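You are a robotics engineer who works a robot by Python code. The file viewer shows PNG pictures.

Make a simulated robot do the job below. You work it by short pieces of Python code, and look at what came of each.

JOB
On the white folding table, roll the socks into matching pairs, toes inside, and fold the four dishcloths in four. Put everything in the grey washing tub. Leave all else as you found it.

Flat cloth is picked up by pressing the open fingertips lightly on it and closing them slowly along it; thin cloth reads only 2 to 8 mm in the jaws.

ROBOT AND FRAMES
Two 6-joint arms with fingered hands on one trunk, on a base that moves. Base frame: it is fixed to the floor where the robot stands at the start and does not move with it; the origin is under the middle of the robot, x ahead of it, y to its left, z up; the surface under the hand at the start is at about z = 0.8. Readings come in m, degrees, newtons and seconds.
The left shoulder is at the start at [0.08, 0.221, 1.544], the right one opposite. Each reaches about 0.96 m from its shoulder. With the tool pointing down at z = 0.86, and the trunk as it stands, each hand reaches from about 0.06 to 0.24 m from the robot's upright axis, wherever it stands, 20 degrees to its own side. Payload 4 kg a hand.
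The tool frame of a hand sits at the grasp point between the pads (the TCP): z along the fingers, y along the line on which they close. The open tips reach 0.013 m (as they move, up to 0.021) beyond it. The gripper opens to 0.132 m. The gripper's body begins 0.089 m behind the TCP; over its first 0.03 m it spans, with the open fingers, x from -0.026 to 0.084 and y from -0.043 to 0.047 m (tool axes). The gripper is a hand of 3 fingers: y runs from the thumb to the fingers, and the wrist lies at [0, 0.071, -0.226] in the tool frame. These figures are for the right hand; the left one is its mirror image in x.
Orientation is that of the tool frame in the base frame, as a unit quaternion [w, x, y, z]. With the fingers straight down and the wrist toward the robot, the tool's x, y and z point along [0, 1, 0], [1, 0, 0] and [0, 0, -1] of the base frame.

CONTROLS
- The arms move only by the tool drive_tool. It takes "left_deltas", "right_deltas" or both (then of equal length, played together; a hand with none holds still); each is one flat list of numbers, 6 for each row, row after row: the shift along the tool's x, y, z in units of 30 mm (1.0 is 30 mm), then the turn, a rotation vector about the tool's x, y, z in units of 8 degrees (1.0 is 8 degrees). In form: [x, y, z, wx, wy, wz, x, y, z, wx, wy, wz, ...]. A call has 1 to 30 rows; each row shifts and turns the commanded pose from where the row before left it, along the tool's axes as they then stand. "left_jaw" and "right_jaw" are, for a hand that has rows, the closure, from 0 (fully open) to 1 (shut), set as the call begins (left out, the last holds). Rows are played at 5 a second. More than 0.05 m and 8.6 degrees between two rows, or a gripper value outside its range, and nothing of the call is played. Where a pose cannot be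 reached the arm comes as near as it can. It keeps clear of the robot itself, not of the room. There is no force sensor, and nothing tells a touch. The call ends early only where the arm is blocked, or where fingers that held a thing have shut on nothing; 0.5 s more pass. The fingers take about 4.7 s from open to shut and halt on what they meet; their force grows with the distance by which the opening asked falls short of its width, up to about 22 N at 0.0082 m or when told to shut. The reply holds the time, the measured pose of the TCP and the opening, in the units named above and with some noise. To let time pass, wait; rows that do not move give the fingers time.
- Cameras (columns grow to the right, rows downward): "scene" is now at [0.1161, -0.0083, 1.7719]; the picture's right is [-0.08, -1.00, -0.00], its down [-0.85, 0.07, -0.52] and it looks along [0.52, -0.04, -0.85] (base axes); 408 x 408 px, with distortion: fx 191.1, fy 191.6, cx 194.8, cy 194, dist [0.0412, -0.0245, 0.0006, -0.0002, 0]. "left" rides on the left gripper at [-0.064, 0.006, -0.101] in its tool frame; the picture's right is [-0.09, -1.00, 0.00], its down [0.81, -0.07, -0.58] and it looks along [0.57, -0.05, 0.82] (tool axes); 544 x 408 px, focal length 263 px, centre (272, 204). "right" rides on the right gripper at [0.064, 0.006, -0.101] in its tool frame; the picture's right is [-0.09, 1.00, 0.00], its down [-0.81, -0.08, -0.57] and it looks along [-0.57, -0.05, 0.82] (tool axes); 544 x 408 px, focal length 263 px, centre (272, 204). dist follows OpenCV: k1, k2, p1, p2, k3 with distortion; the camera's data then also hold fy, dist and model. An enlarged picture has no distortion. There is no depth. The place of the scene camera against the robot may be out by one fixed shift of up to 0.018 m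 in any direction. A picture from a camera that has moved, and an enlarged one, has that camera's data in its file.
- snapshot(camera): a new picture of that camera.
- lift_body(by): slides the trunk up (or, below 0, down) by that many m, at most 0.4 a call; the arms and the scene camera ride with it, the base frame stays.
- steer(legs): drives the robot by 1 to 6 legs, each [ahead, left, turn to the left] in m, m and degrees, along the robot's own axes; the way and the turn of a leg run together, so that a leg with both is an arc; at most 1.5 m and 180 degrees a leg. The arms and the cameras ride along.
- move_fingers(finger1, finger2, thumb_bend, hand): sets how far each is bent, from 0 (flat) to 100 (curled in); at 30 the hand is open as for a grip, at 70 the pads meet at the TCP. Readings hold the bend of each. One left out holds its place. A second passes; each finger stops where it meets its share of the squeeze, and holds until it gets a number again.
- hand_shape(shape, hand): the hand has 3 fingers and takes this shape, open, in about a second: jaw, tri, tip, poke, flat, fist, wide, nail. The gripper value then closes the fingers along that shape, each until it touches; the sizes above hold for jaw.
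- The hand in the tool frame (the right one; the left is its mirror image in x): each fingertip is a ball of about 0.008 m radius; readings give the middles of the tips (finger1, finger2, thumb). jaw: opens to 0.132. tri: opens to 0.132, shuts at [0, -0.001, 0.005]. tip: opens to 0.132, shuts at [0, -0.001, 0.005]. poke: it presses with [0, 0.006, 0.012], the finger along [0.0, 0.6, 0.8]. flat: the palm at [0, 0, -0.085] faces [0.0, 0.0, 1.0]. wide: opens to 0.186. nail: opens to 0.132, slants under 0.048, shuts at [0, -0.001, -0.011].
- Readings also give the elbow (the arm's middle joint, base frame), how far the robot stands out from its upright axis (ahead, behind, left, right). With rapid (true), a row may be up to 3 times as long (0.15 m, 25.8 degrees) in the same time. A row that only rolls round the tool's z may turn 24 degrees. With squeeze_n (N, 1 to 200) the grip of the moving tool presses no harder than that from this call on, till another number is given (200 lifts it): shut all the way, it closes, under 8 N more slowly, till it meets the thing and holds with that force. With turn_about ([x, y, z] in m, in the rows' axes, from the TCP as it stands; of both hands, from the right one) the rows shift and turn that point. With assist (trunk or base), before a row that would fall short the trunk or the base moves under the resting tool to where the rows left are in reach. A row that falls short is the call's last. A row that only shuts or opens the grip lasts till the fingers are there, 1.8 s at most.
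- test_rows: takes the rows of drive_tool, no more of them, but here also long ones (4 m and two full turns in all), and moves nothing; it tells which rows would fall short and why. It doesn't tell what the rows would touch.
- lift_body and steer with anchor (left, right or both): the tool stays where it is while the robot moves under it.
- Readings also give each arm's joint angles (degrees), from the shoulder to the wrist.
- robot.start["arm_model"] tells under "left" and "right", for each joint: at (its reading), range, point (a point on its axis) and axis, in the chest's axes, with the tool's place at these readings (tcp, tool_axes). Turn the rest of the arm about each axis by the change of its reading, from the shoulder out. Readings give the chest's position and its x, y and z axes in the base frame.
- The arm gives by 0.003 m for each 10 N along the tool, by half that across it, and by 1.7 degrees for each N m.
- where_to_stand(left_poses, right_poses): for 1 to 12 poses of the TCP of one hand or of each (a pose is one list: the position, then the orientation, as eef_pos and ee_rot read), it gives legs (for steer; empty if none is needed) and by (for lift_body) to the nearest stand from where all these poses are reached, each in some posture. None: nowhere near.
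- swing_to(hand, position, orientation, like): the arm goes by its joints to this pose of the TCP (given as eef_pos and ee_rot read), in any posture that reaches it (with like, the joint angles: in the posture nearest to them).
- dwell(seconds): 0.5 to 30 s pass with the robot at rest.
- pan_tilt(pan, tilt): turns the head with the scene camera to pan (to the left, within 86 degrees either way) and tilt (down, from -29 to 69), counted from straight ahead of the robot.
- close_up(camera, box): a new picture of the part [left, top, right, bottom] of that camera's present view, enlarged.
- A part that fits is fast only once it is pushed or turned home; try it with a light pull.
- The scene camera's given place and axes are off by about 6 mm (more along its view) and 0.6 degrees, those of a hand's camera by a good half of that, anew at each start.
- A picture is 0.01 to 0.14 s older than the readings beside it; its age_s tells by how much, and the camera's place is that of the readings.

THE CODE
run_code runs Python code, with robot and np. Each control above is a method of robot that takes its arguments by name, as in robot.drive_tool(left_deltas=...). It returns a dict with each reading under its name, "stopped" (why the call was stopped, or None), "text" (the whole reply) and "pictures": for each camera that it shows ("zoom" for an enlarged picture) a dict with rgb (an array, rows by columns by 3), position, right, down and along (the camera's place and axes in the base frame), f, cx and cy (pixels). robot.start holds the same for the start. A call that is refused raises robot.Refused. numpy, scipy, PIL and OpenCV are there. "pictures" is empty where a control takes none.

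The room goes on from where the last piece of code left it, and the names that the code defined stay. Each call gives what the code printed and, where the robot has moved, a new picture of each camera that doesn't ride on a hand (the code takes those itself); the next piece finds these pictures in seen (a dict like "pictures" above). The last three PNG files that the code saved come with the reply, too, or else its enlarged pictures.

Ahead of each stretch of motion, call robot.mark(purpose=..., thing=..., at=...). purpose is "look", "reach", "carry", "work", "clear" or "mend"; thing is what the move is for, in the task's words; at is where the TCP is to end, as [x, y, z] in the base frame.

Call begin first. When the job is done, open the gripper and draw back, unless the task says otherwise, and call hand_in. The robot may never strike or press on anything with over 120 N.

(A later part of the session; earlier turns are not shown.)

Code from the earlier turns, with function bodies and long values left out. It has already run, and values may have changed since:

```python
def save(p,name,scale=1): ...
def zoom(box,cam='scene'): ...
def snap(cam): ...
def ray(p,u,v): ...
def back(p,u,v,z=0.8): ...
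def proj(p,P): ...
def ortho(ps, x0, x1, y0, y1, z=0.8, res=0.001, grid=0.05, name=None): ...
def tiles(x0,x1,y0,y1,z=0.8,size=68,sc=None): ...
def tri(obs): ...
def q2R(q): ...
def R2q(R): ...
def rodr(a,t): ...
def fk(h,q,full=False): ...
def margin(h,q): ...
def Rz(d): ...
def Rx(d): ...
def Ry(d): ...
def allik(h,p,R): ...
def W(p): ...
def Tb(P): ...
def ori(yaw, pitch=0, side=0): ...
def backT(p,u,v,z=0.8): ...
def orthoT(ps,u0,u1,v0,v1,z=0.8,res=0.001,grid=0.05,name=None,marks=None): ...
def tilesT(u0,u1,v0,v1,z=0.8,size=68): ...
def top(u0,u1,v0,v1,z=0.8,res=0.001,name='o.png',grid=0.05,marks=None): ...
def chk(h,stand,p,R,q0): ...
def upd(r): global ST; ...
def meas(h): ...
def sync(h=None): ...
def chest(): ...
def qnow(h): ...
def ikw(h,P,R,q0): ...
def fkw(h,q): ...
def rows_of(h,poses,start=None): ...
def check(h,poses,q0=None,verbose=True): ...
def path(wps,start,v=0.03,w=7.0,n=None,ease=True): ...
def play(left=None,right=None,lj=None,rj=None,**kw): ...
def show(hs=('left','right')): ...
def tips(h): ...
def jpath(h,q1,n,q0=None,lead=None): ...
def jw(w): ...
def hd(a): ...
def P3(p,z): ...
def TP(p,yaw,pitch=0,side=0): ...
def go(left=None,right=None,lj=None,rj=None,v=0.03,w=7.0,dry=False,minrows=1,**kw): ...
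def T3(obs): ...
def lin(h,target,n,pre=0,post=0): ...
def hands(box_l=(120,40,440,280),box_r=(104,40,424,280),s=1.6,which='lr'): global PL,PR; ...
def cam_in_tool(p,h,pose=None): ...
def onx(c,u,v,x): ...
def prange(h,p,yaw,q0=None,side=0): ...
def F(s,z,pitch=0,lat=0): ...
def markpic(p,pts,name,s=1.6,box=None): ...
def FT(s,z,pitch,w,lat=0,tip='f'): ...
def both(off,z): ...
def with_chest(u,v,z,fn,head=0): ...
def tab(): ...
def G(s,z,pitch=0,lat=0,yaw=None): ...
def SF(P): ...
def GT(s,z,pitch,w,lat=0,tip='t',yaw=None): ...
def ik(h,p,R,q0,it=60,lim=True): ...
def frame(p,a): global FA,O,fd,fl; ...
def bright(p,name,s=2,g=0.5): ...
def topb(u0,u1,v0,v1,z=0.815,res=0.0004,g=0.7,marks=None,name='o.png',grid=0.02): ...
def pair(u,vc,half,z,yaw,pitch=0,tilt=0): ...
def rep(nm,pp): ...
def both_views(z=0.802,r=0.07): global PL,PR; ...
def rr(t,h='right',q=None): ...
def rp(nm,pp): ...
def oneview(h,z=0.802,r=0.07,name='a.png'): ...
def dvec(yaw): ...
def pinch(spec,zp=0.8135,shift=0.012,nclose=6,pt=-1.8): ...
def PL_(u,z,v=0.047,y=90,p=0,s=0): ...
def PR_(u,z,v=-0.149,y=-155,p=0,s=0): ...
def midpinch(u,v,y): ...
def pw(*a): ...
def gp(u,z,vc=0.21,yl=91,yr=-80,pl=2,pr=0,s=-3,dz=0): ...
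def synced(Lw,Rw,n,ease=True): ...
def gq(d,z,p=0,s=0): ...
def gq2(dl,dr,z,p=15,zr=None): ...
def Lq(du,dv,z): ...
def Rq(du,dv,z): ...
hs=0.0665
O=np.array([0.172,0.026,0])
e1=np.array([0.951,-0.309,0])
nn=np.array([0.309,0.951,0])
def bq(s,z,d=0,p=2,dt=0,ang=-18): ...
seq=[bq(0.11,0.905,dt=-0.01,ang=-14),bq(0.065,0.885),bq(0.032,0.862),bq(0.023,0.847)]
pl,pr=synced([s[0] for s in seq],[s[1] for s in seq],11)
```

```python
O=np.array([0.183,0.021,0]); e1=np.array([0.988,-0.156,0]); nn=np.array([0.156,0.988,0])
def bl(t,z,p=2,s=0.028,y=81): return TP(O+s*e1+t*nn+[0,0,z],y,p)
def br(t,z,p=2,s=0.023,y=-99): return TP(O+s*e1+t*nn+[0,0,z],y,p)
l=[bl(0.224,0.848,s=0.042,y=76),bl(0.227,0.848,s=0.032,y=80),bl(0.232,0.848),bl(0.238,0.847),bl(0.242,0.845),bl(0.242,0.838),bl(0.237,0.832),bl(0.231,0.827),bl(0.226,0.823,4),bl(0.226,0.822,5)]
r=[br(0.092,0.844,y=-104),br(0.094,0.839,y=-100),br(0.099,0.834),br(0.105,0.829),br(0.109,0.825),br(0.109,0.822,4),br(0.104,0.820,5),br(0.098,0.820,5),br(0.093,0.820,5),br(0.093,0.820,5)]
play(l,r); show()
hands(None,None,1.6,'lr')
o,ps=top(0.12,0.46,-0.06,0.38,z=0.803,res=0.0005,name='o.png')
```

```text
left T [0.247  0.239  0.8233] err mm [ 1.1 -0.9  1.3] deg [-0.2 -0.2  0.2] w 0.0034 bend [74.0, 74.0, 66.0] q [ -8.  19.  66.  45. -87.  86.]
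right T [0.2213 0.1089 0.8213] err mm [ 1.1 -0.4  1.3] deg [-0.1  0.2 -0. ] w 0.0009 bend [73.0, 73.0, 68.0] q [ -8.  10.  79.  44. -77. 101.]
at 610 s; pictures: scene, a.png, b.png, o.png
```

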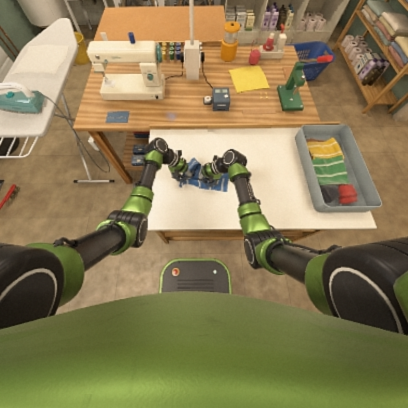

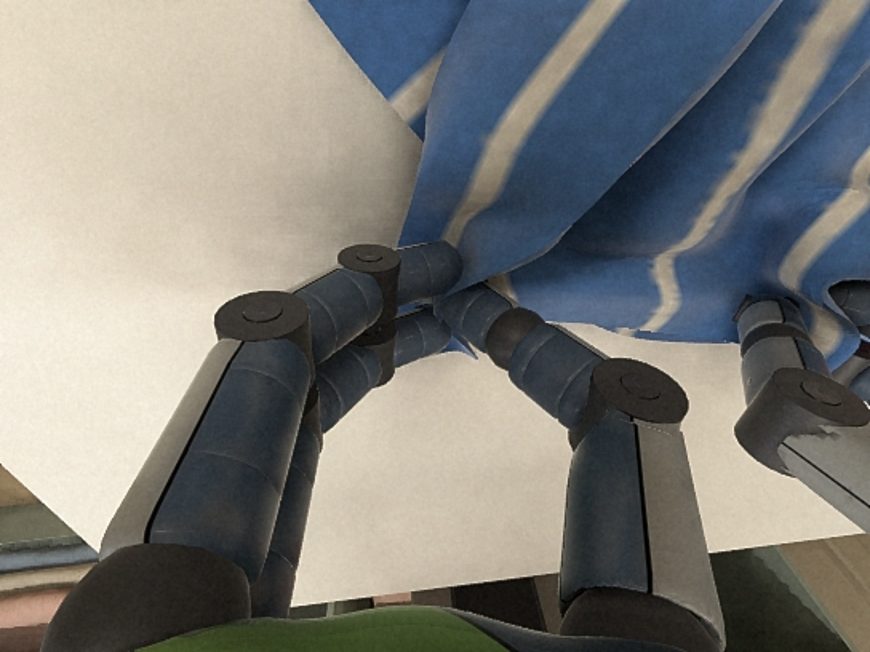

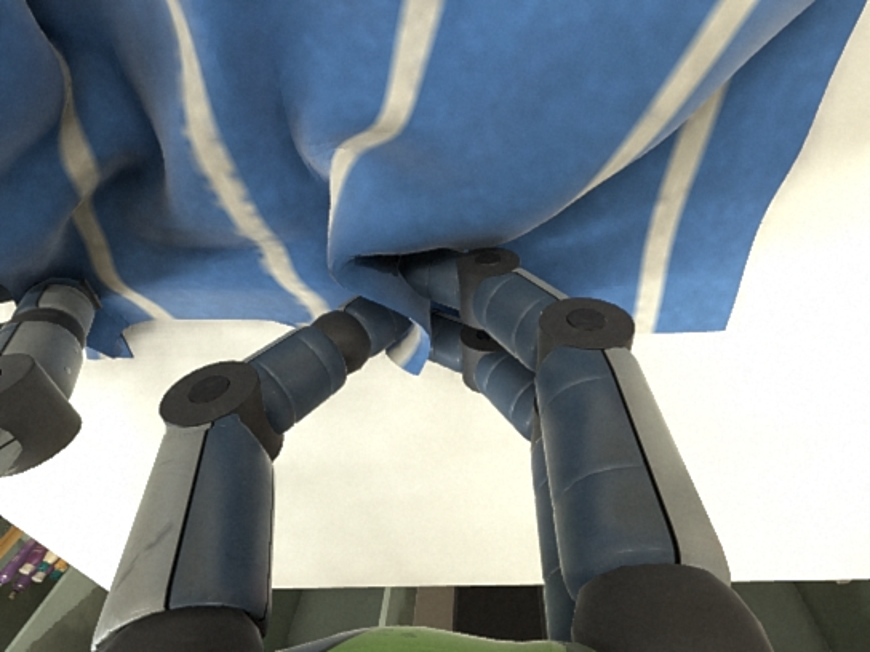

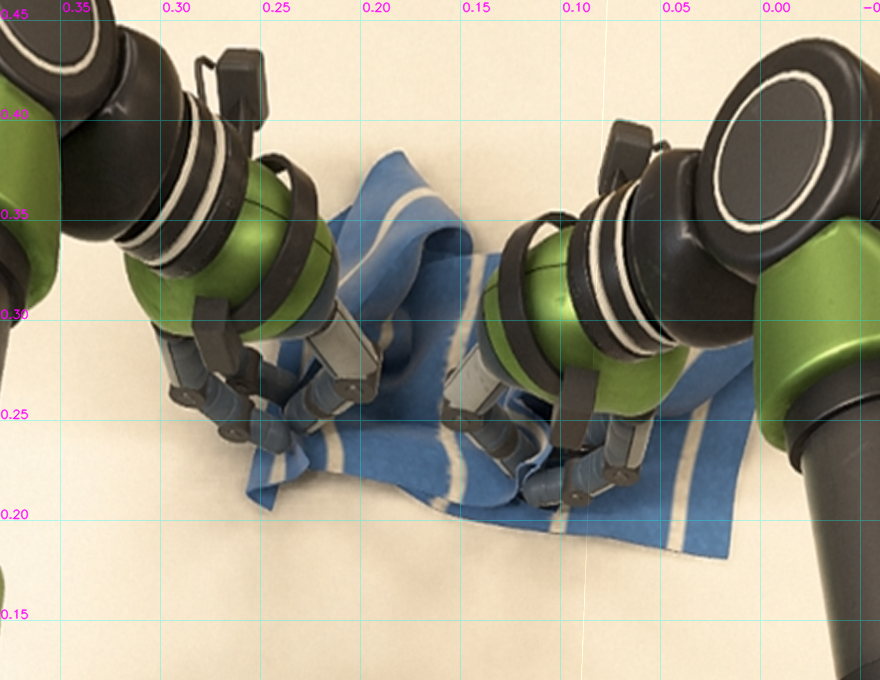

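```python
save(zoom((190,165,225,195),'scene'),'o.png',2.0)
hands((220,120,330,240),(225,130,345,250),1.5)
```

```text
at 610 s; pictures: o.png, a.png, b.png
```

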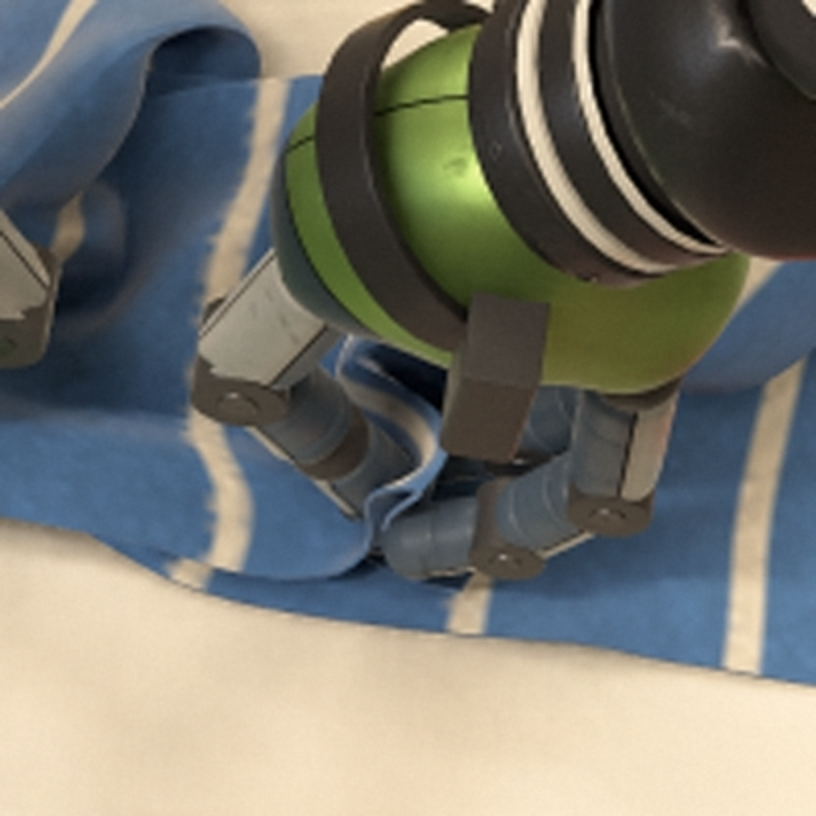

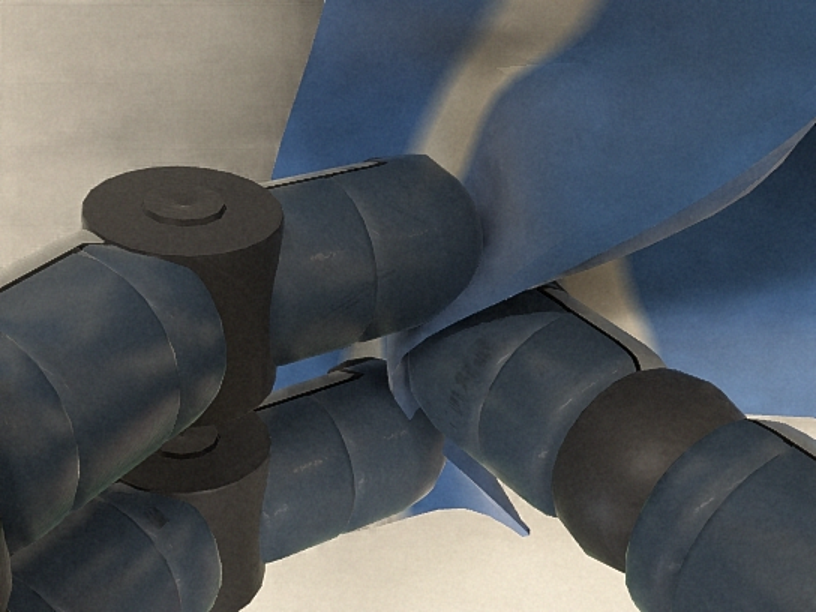

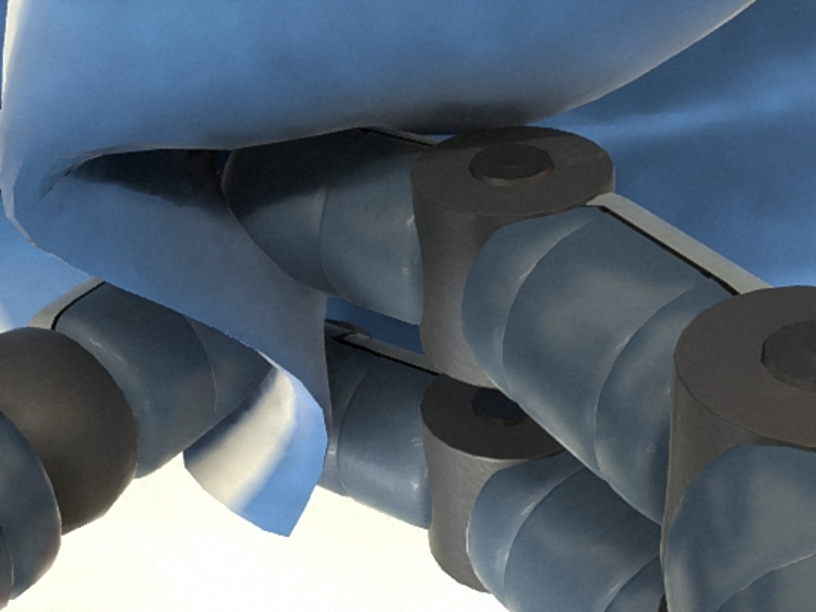

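```python
robot.mark(purpose='work',thing='smooth the corners of the blue dishcloth',at=bl(0.28,0.812)[0].tolist())
play([bl(0.227,0.818,11),bl(0.228,0.814,16),bl(0.228,0.8112,16),bl(0.228,0.8112,16)],[br(0.092,0.817,11),br(0.091,0.8145,16),br(0.091,0.8125,16),br(0.091,0.8125,16)]); show()
for h in ('left','right'):
    upd(robot.move_fingers(finger1=72,finger2=72,thumb_bend=55,hand=h))
show(); print(tips('left'),tips('right'))
play(lin('left',bl(0.253,0.8118,16),5,post=1),lin('right',br(0.061,0.813,16),5,post=1)); show()
hands(None,None,1.6,'lr')
o,ps=top(0.12,0.46,-0.06,0.38,z=0.803,res=0.0005,name='o.png')
```

```text
left T [0.2473 0.2409 0.8148] err mm [ 1.1 -1.   3.6] deg [ 0.1 -0.2  0. ] w 0.0035 bend [74.0, 74.0, 66.0] q [ -3.  21.  58.  56. -89.  78.]
right T [0.2211 0.1065 0.8148] err mm [ 1.1 -0.8  2.3] deg [ 0.1  0.4 -0.3] w 0.0009 bend [73.0, 73.0, 68.0] q [ -3.   9.  75.  56. -77.  91.]
left T [0.247  0.2413 0.8131] err mm [ 0.8 -0.6  1.9] deg [ 0.1 -0.1  0. ] w 0.0239 bend [73.0, 73.0, 55.0] q [ -3.  21.  58.  56. -88.  77.]
right T [0.2207 0.1063 0.8138] err mm [ 0.8 -1.1  1.3] deg [-0.1  0.3 -0.2] w 0.0233 bend [73.0, 72.0, 55.0] q [ -3.   9.  75.  56. -77.  91.]
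[[0.2597 0.2421 0.8106]
 [0.2355 0.245  0.8104]
 [0.2412 0.2081 0.8185]] [[0.2325 0.1015 0.8106]
 [0.2081 0.1058 0.8106]
 [0.2261 0.14   0.8193]]
left T [0.251  0.2657 0.8139] err mm [ 0.8 -0.9  2.1] deg [ 0.1 -0.1  0. ] w 0.0244 bend [72.0, 72.0, 55.0] q [ -0.  22.  57.  55. -91.  76.]
right T [0.2157 0.0774 0.8145] err mm [ 0.5 -0.3  1.5] deg [-0.   0.3 -0.1] w 0.0238 bend [72.0, 72.0, 55.0] q [  1.   8.  76.  56. -80.  89.]
at 615 s; pictures: scene, a.png, b.png, o.png
```

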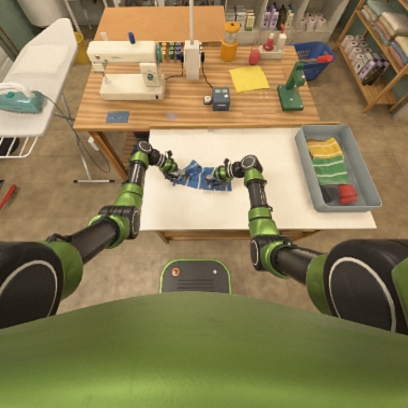

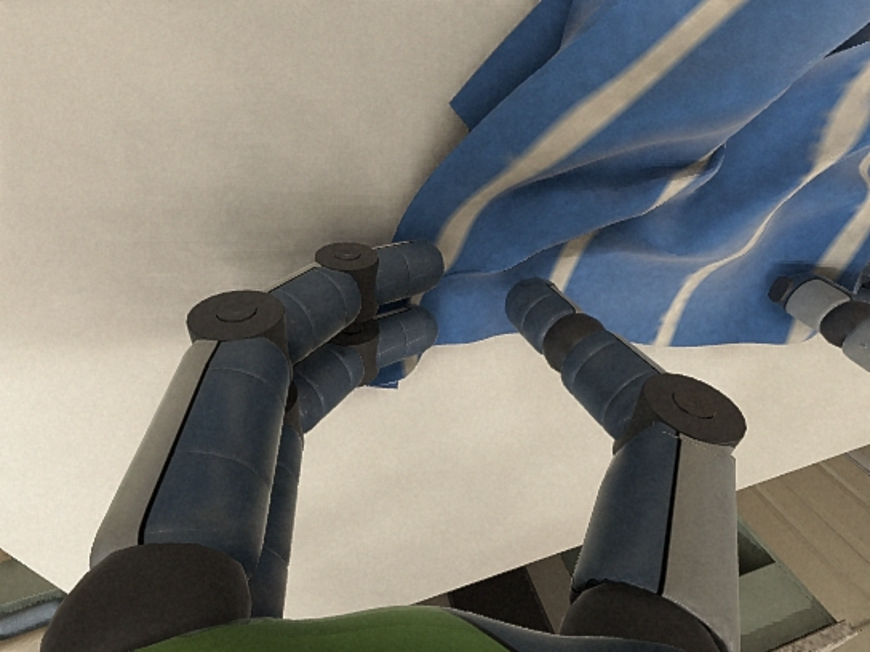

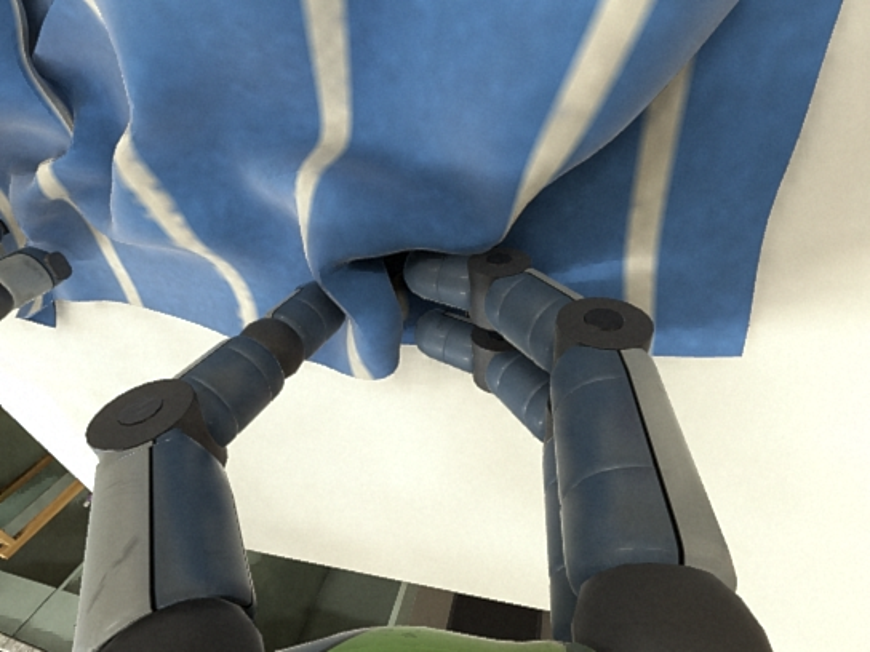

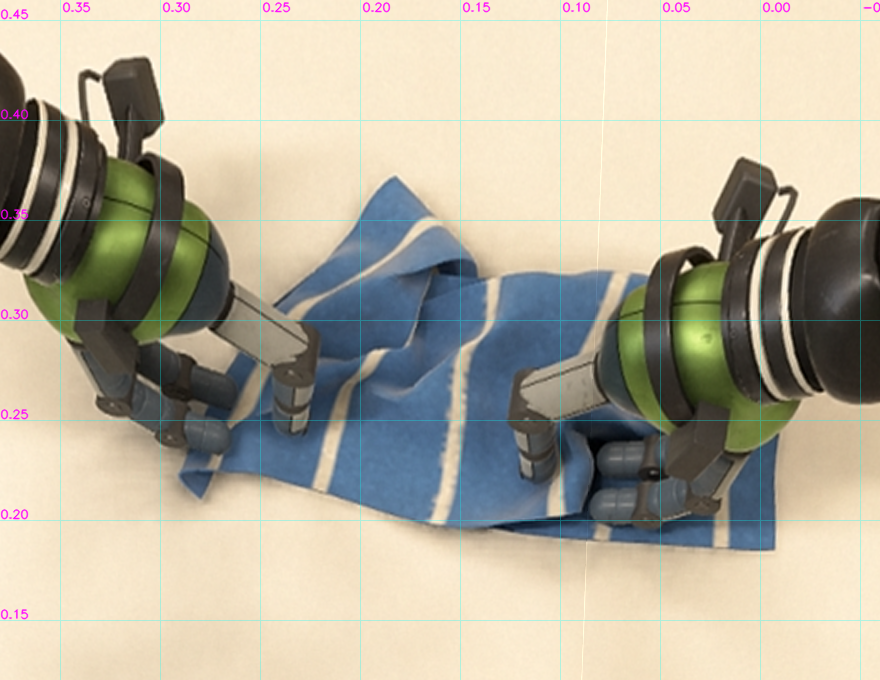

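```python
robot.mark(purpose='mend',thing='blue dishcloth',at=W((0.33,0.212,0.82)).tolist())
play([bl(0.253,0.824,16)],None)
w=[TP((0.275,0.255,0.855),95,8),TP((0.32,0.218,0.858),122,-7),TP((0.328,0.211,0.846),126,-9)]
go(w,None,dry=True); go(w,None,v=0.022,w=7)
show(); print(tips('left'))
oneview('left',z=0.808); hands(None,None,1.6,'l') if False else None
save(snap('left'),'b.png',1.6)
o,ps=top(0.12,0.46,-0.06,0.38,z=0.808,res=0.0005,name='o.png')
```

```text
left rows 9 min margin 25 max joint step 8 bad [] end q [-16.  32.  52.  21. -61. 136.]
left T [0.3287 0.2104 0.8479] err mm [ 0.7 -0.6  1.9] deg [-0.  -0.2  0.1] w 0.0246 bend [72.0, 72.0, 55.0] q [-16.  31.  55.  21. -62. 136.]
right T [0.216  0.0771 0.8145] err mm [ 0.7 -0.6  1.5] deg [-0.   0.3 -0.1] w 0.0238 bend [72.0, 72.0, 55.0] q [  1.   8.  76.  56. -80.  90.]
[[0.3363 0.2205 0.847 ]
 [0.3166 0.2072 0.8455]
 [0.3476 0.1835 0.8385]]
at 618 s; pictures: scene, a.png, b.png, o.png
```

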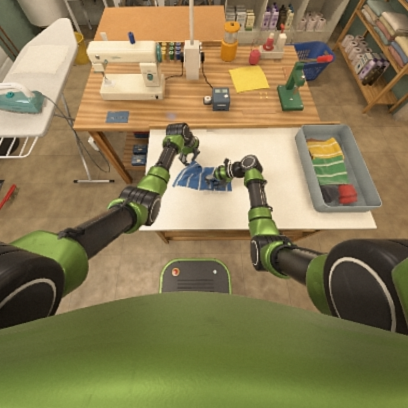

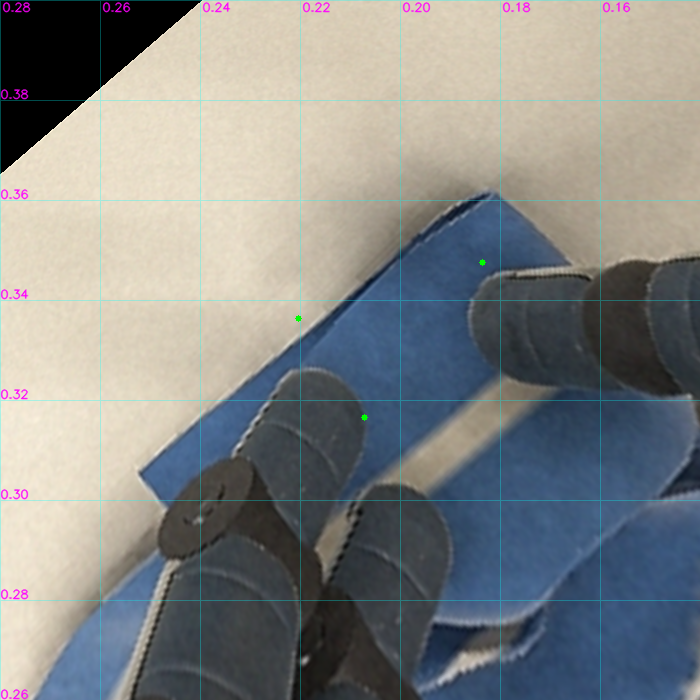

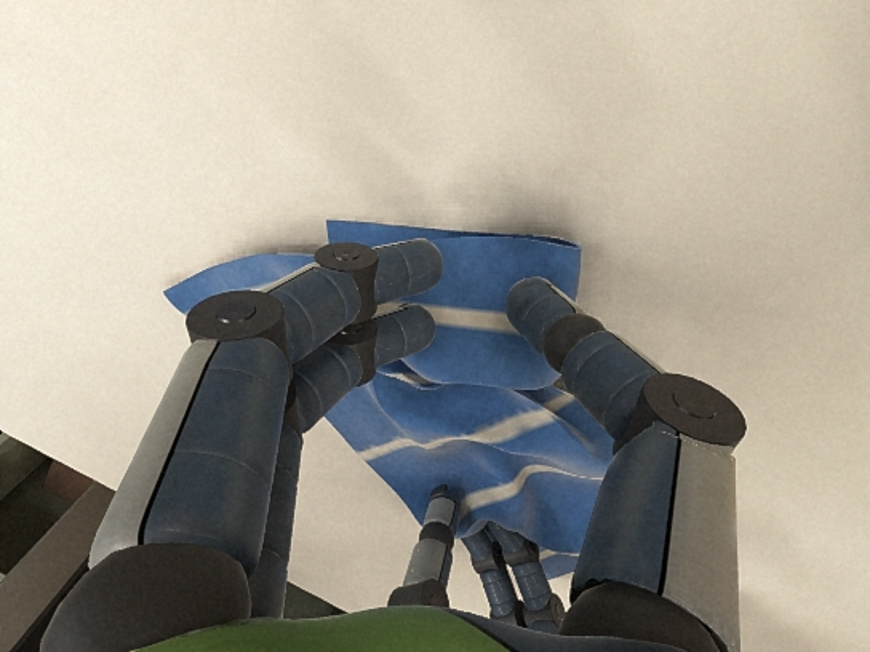

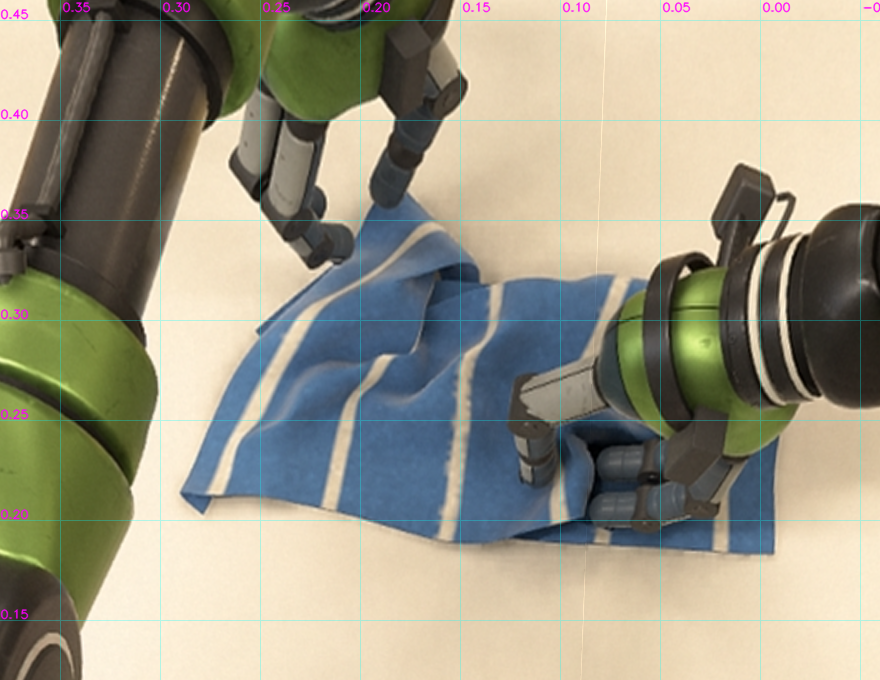

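```python
yL=71
robot.mark(purpose='mend',thing='blue dishcloth',at=W((0.235,0.251,0.814)).tolist())
go([TP((0.28,0.235,0.86),98,-4),TP((0.236,0.251,0.84),yL,-1.2),TP((0.235,0.251,0.83),yL,-1.2)],None,lj=jw(0.035),v=0.022,w=7)
show(); print(tips('left'))
oneview('left',z=0.803)
save(snap('left'),'b.png',1.6)
save(zoom((160,160,205,200),'scene'),'o.png',2.0)
```

```text
left T [0.2354 0.2512 0.8317] err mm [0.4 0.2 1.7] deg [ 0.1  0.  -0.1] w 0.0353 bend [59.0, 60.0, 59.0] q [-10.  18.  70.  38. -94.  82.]
right T [0.2161 0.0772 0.8146] err mm [ 0.8 -0.5  1.6] deg [-0.1  0.3 -0.2] w 0.0238 bend [72.0, 72.0, 55.0] q [  1.   8.  76.  56. -80.  90.]
[[0.2544 0.2709 0.8275]
 [0.2322 0.279  0.8266]
 [0.2259 0.2256 0.8262]]
at 621 s; pictures: scene, a.png, b.png, o.png
```

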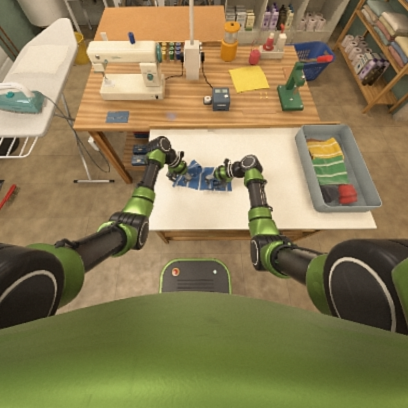

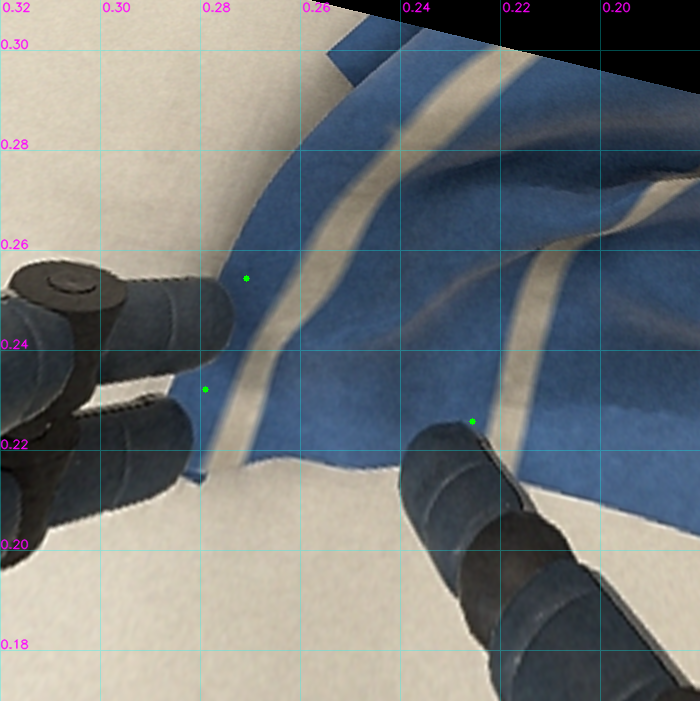

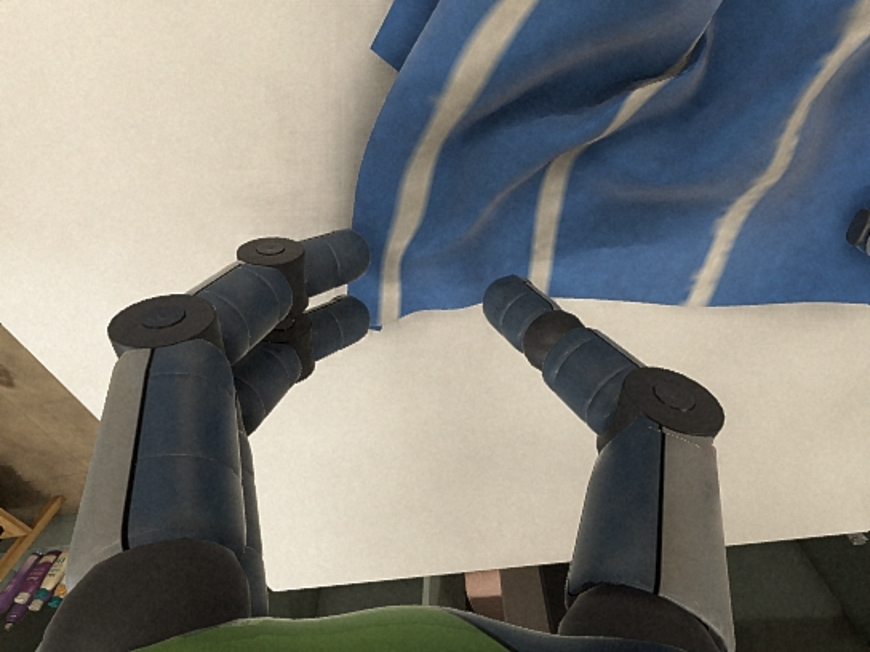

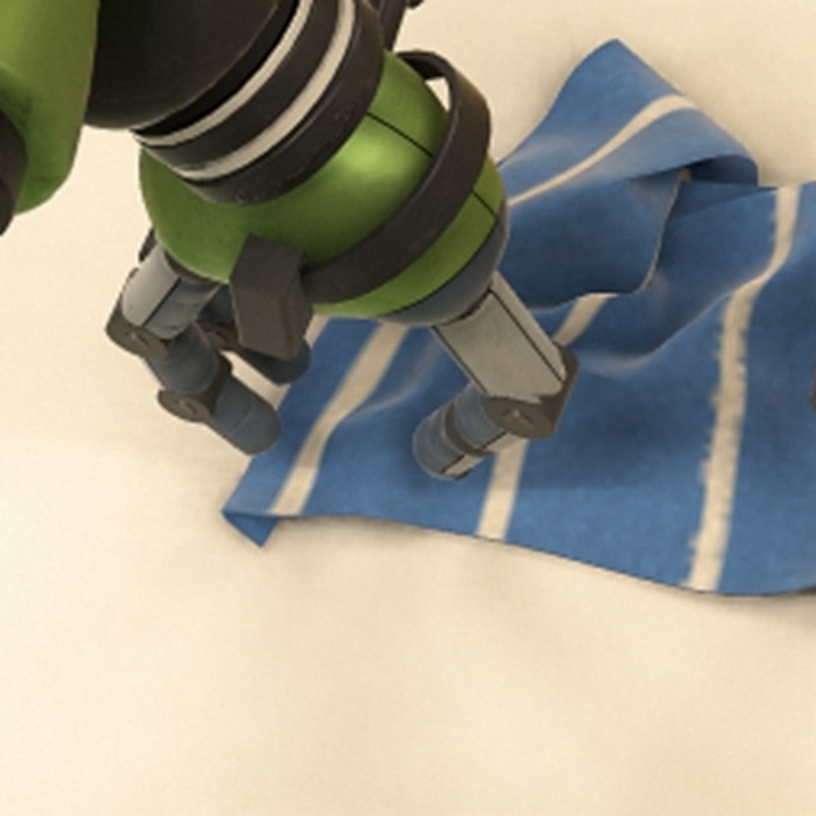

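```python
play([TP((0.238,0.262,0.829),yL,-0.5),TP((0.239,0.267,0.825),yL,0)],None,lj=jw(0.038))
pinch({'left':(0.239,0.267,yL)},zp=0.8130,nclose=7,pt=0,shift=0.008)
hands((150,80,380,290),None,1.4,'l')
print(tips('right'))
save(zoom((160,80,390,290),'right'),'b.png',1.4)
```

```text
left T [0.2395 0.2669 0.8154] err mm [ 0.5 -0.1  2.4] deg [-0.1 -0.3 -0.1] w 0.0383 bend [59.0, 58.0, 58.0] q [ -7.  19.  66.  39. -93.  78.]
left T [0.238  0.2599 0.8162] err mm [1.6 0.4 3.2] deg [-0.2 -0.4 -0.1] w 0.0 bend [71.0, 71.0, 69.0] q [ -8.  19.  66.  39. -93.  78.]
[[0.2277 0.0726 0.8115]
 [0.2039 0.0768 0.8103]
 [0.2212 0.1111 0.8202]]
at 625 s; pictures: scene, a.png, b.png
```

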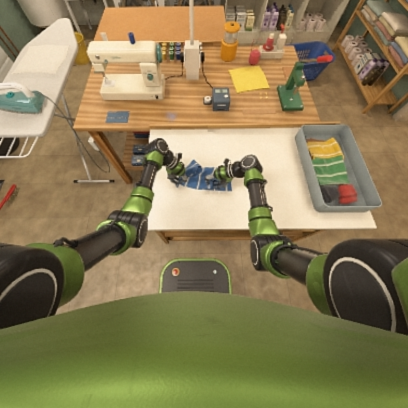

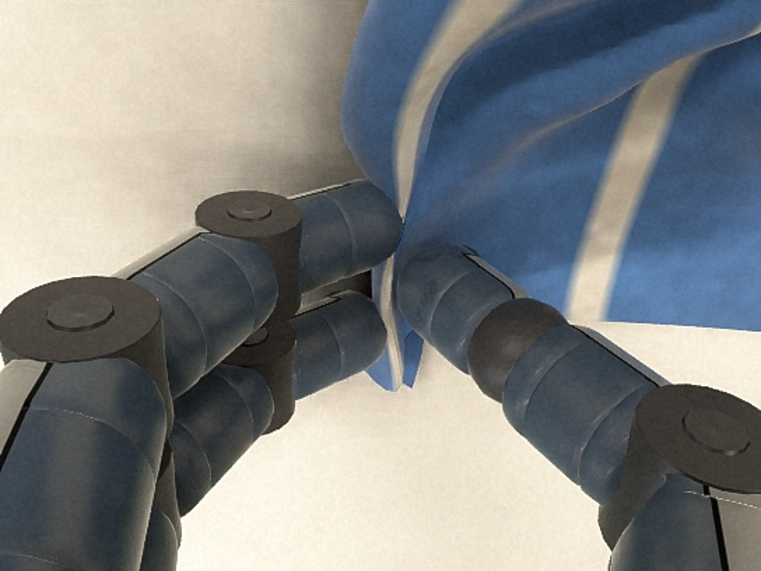

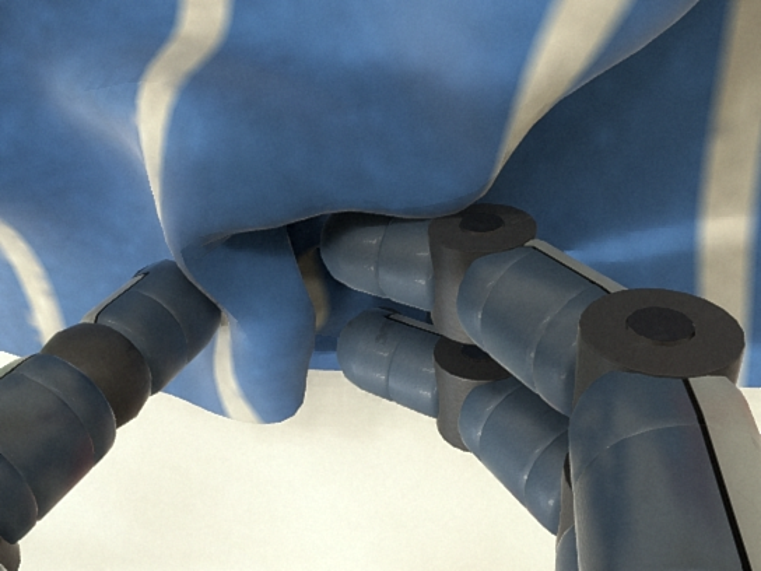

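```python
play(None,[TP((0.2155,0.078,0.8185),-99,14),TP((0.2158,0.080,0.820),-99,9)])
upd(robot.move_fingers(finger1=66,finger2=66,thumb_bend=58,hand='right'))
play(None,lin('right',TP((0.218,0.091,0.8205),-99,1),3,post=4),rj=1)
show(('right',))
save(zoom((160,80,390,290),'right'),'a.png',1.4)
robot.mark(purpose='mend',thing='blue dishcloth',at=W((0.105,0.265,1.085)).tolist())
go([TP((0.235,0.26,0.865),76,1)],[TP((0.215,0.092,0.867),-98,1)],v=0.015)
show()
hands(None,None,1.6,'r')
o,ps=top(0.12,0.46,-0.06,0.38,z=0.803,res=0.0005,name='o.png')
```

```text
right T [0.2189 0.0907 0.8222] err mm [ 0.9 -0.3  1.7] deg [ 0.3  0.3 -0.2] w 0.0 bend [73.0, 73.0, 68.0] q [ -8.  10.  80.  40. -78. 102.]
left T [0.2353 0.2605 0.8665] err mm [0.3 0.5 1.5] deg [-0.1  0.  -0. ] w 0.0 bend [71.0, 71.0, 69.0] q [ -8.  17.  78.  41. -98.  88.]
right T [0.2153 0.0914 0.8683] err mm [ 0.3 -0.6  1.3] deg [-0.1  0.3 -0.1] w 0.0 bend [73.0, 73.0, 68.0] q [ -8.   9.  89.  39. -85. 107.]
at 631 s; pictures: scene, a.png, b.png, o.png
```

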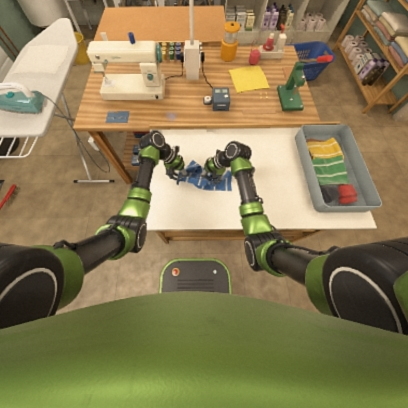

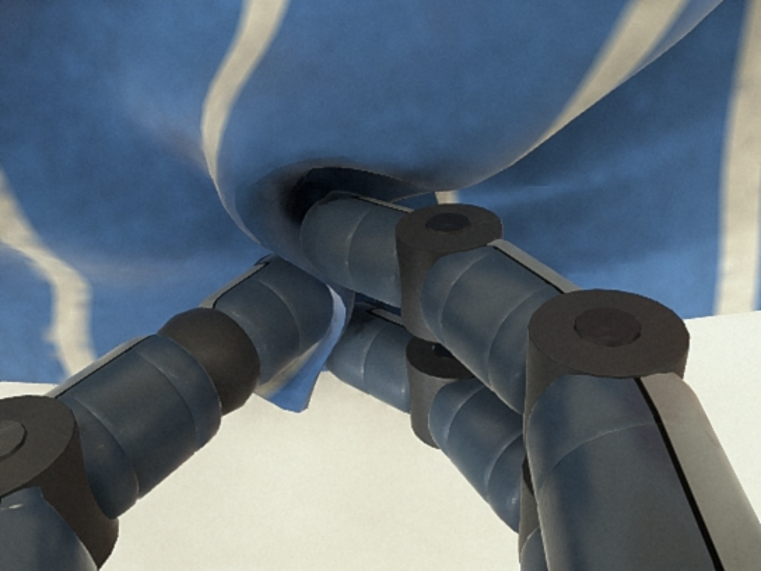

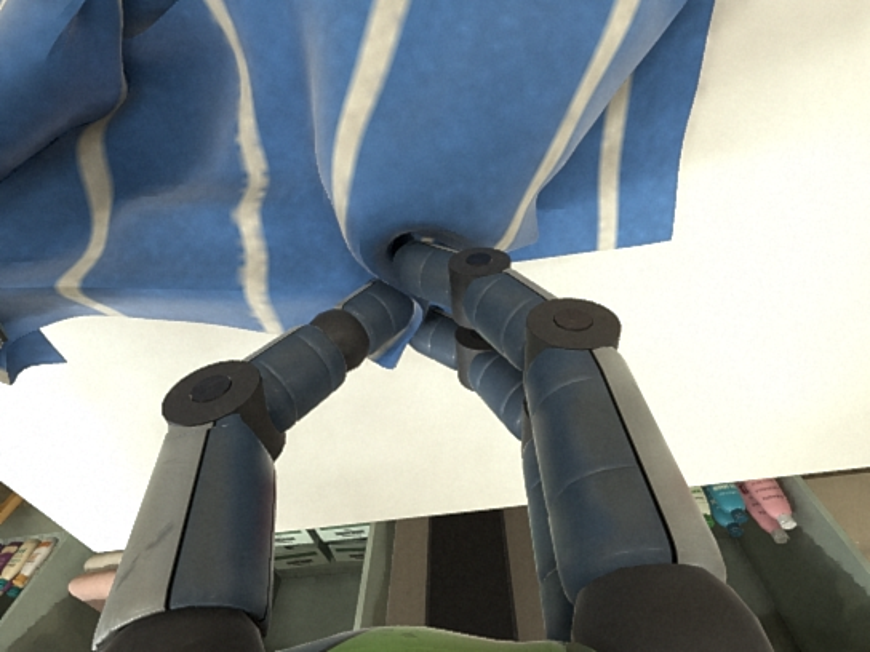

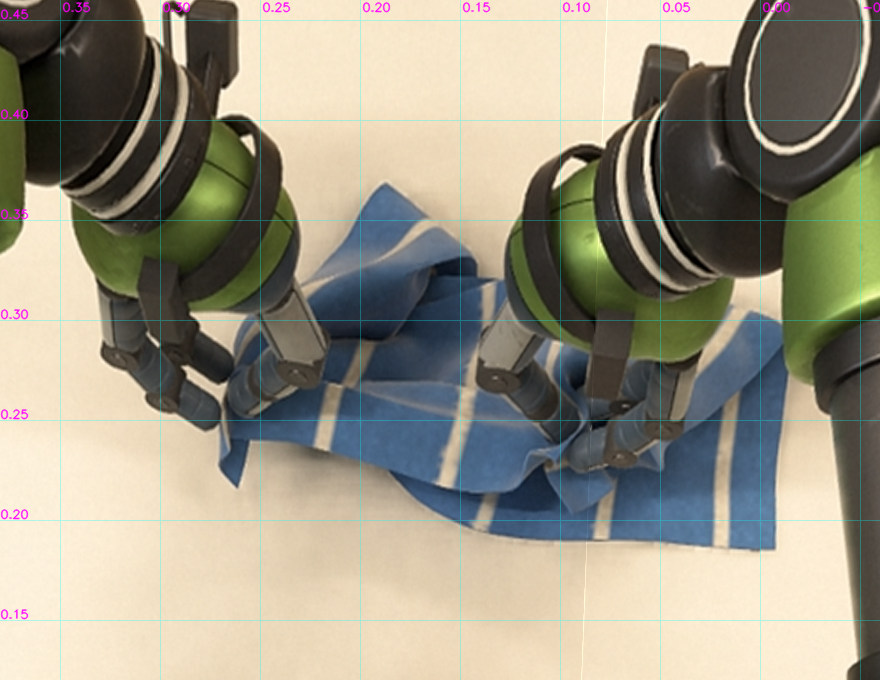

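```python
hs=0.0875
seq=[pair(0.20,0.178,hs,0.94,90,3,0),pair(0.15,0.18,hs,1.03,97,7,1),pair(0.105,0.18,hs,1.088,101,10,3)]
pl,pr=synced([s[0] for s in seq],[s[1] for s in seq],13)
play(pl,pr); robot.dwell(seconds=0.6)
show()
hands(None,None,1.6,'lr')
Z=zoom((145,140,245,240),'scene'); save(Z,'o.png',1.8)
```

```text
left T [0.1041 0.2678 1.0899] err mm [-0.9  0.3  1.9] deg [ 0.4 -0.2 -0. ] w 0.0 bend [71.0, 70.0, 69.0] q [  -4.    1.  136.   50. -107.  133.]
right T [0.1043 0.0923 1.089 ] err mm [-0.7 -0.2  1. ] deg [ 0.1  0.1 -0.3] w 0.0 bend [73.0, 73.0, 68.0] q [  -6.    1.  136.   49. -107.  134.]
at 636 s; pictures: scene, a.png, b.png, o.png
```

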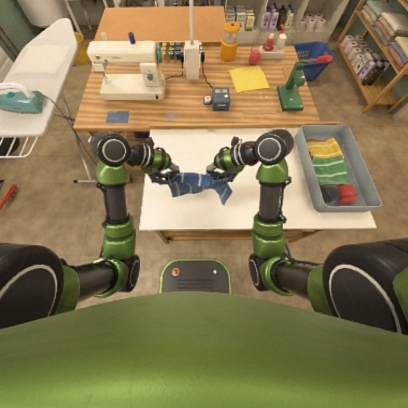

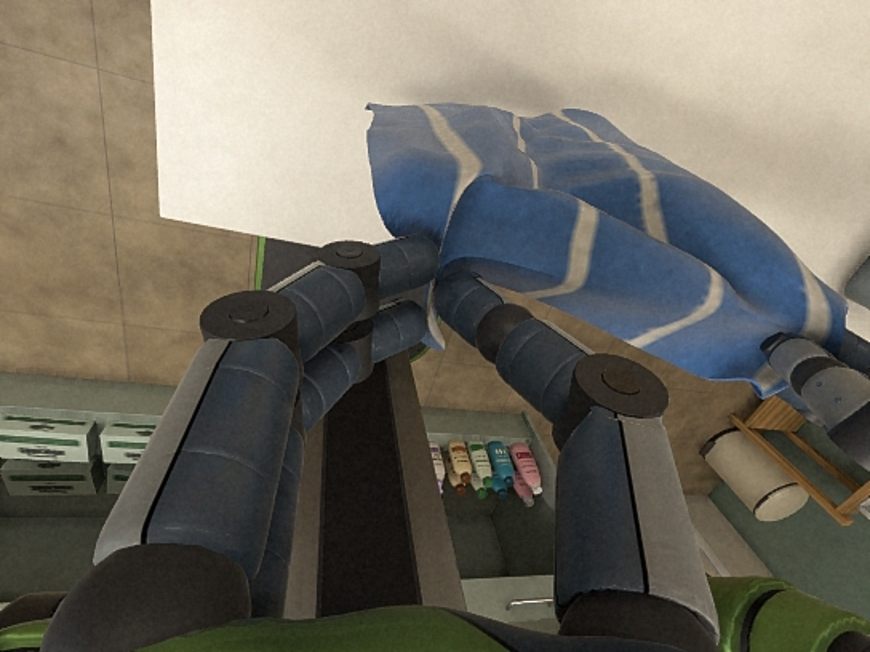

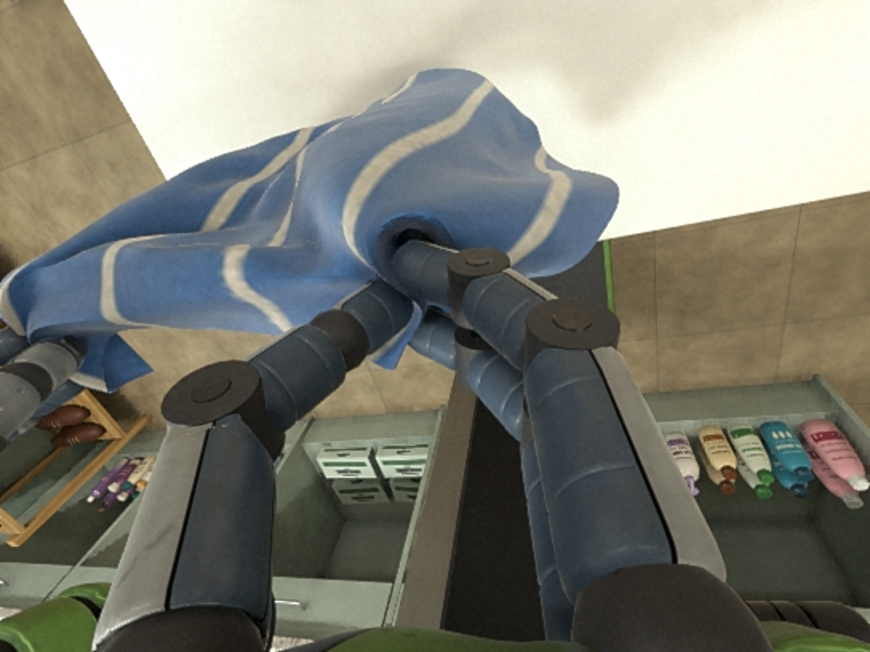

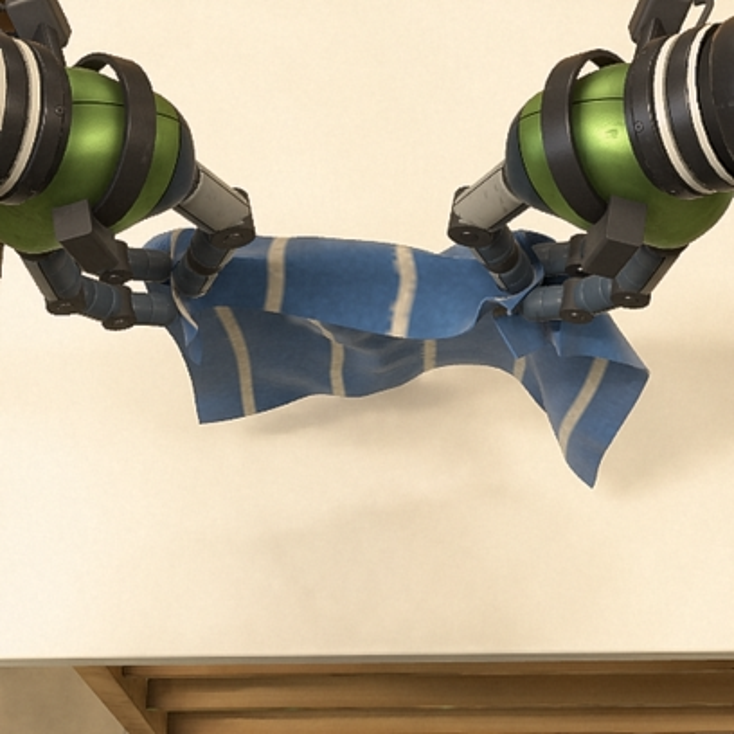

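```python
robot.mark(purpose='work',thing='fold the blue dishcloth',at=W((0.295,0.268,0.905)).tolist())
def bp(u,z,yl,yr,p,t): return TP((u,0.18+hs,z),yl,p,t),TP((u,0.18-hs,z),yr,p,-t)
seq=[bp(0.12,1.05,99,-94,8,2),bp(0.17,1.022,97,-88,5,0),bp(0.22,0.987,95,-85,2,-2),bp(0.265,0.945,93,-85,1,-2),bp(0.295,0.905,92,-85,0,-2)]
pl,pr=synced([s[0] for s in seq],[s[1] for s in seq],15)
play(pl,pr)
show()
hands(None,None,1.6,'lr')
o,ps=top(0.05,0.45,-0.03,0.4,z=0.803,res=0.0006,name='o.png')
```

```text
left T [0.2942 0.2669 0.9071] err mm [-0.8 -0.6  2.1] deg [ 0.2 -0.1  0.1] w 0.0 bend [71.0, 70.0, 69.0] q [ -6.  24.  74.  40. -92. 102.]
right T [0.2955 0.0927 0.907 ] err mm [0.5 0.2 2. ] deg [ 0.2  0.2 -0.2] w 0.0 bend [73.0, 73.0, 68.0] q [ -7.  26.  70.  40. -95.  97.]
at 640 s; pictures: scene, a.png, b.png, o.png
```

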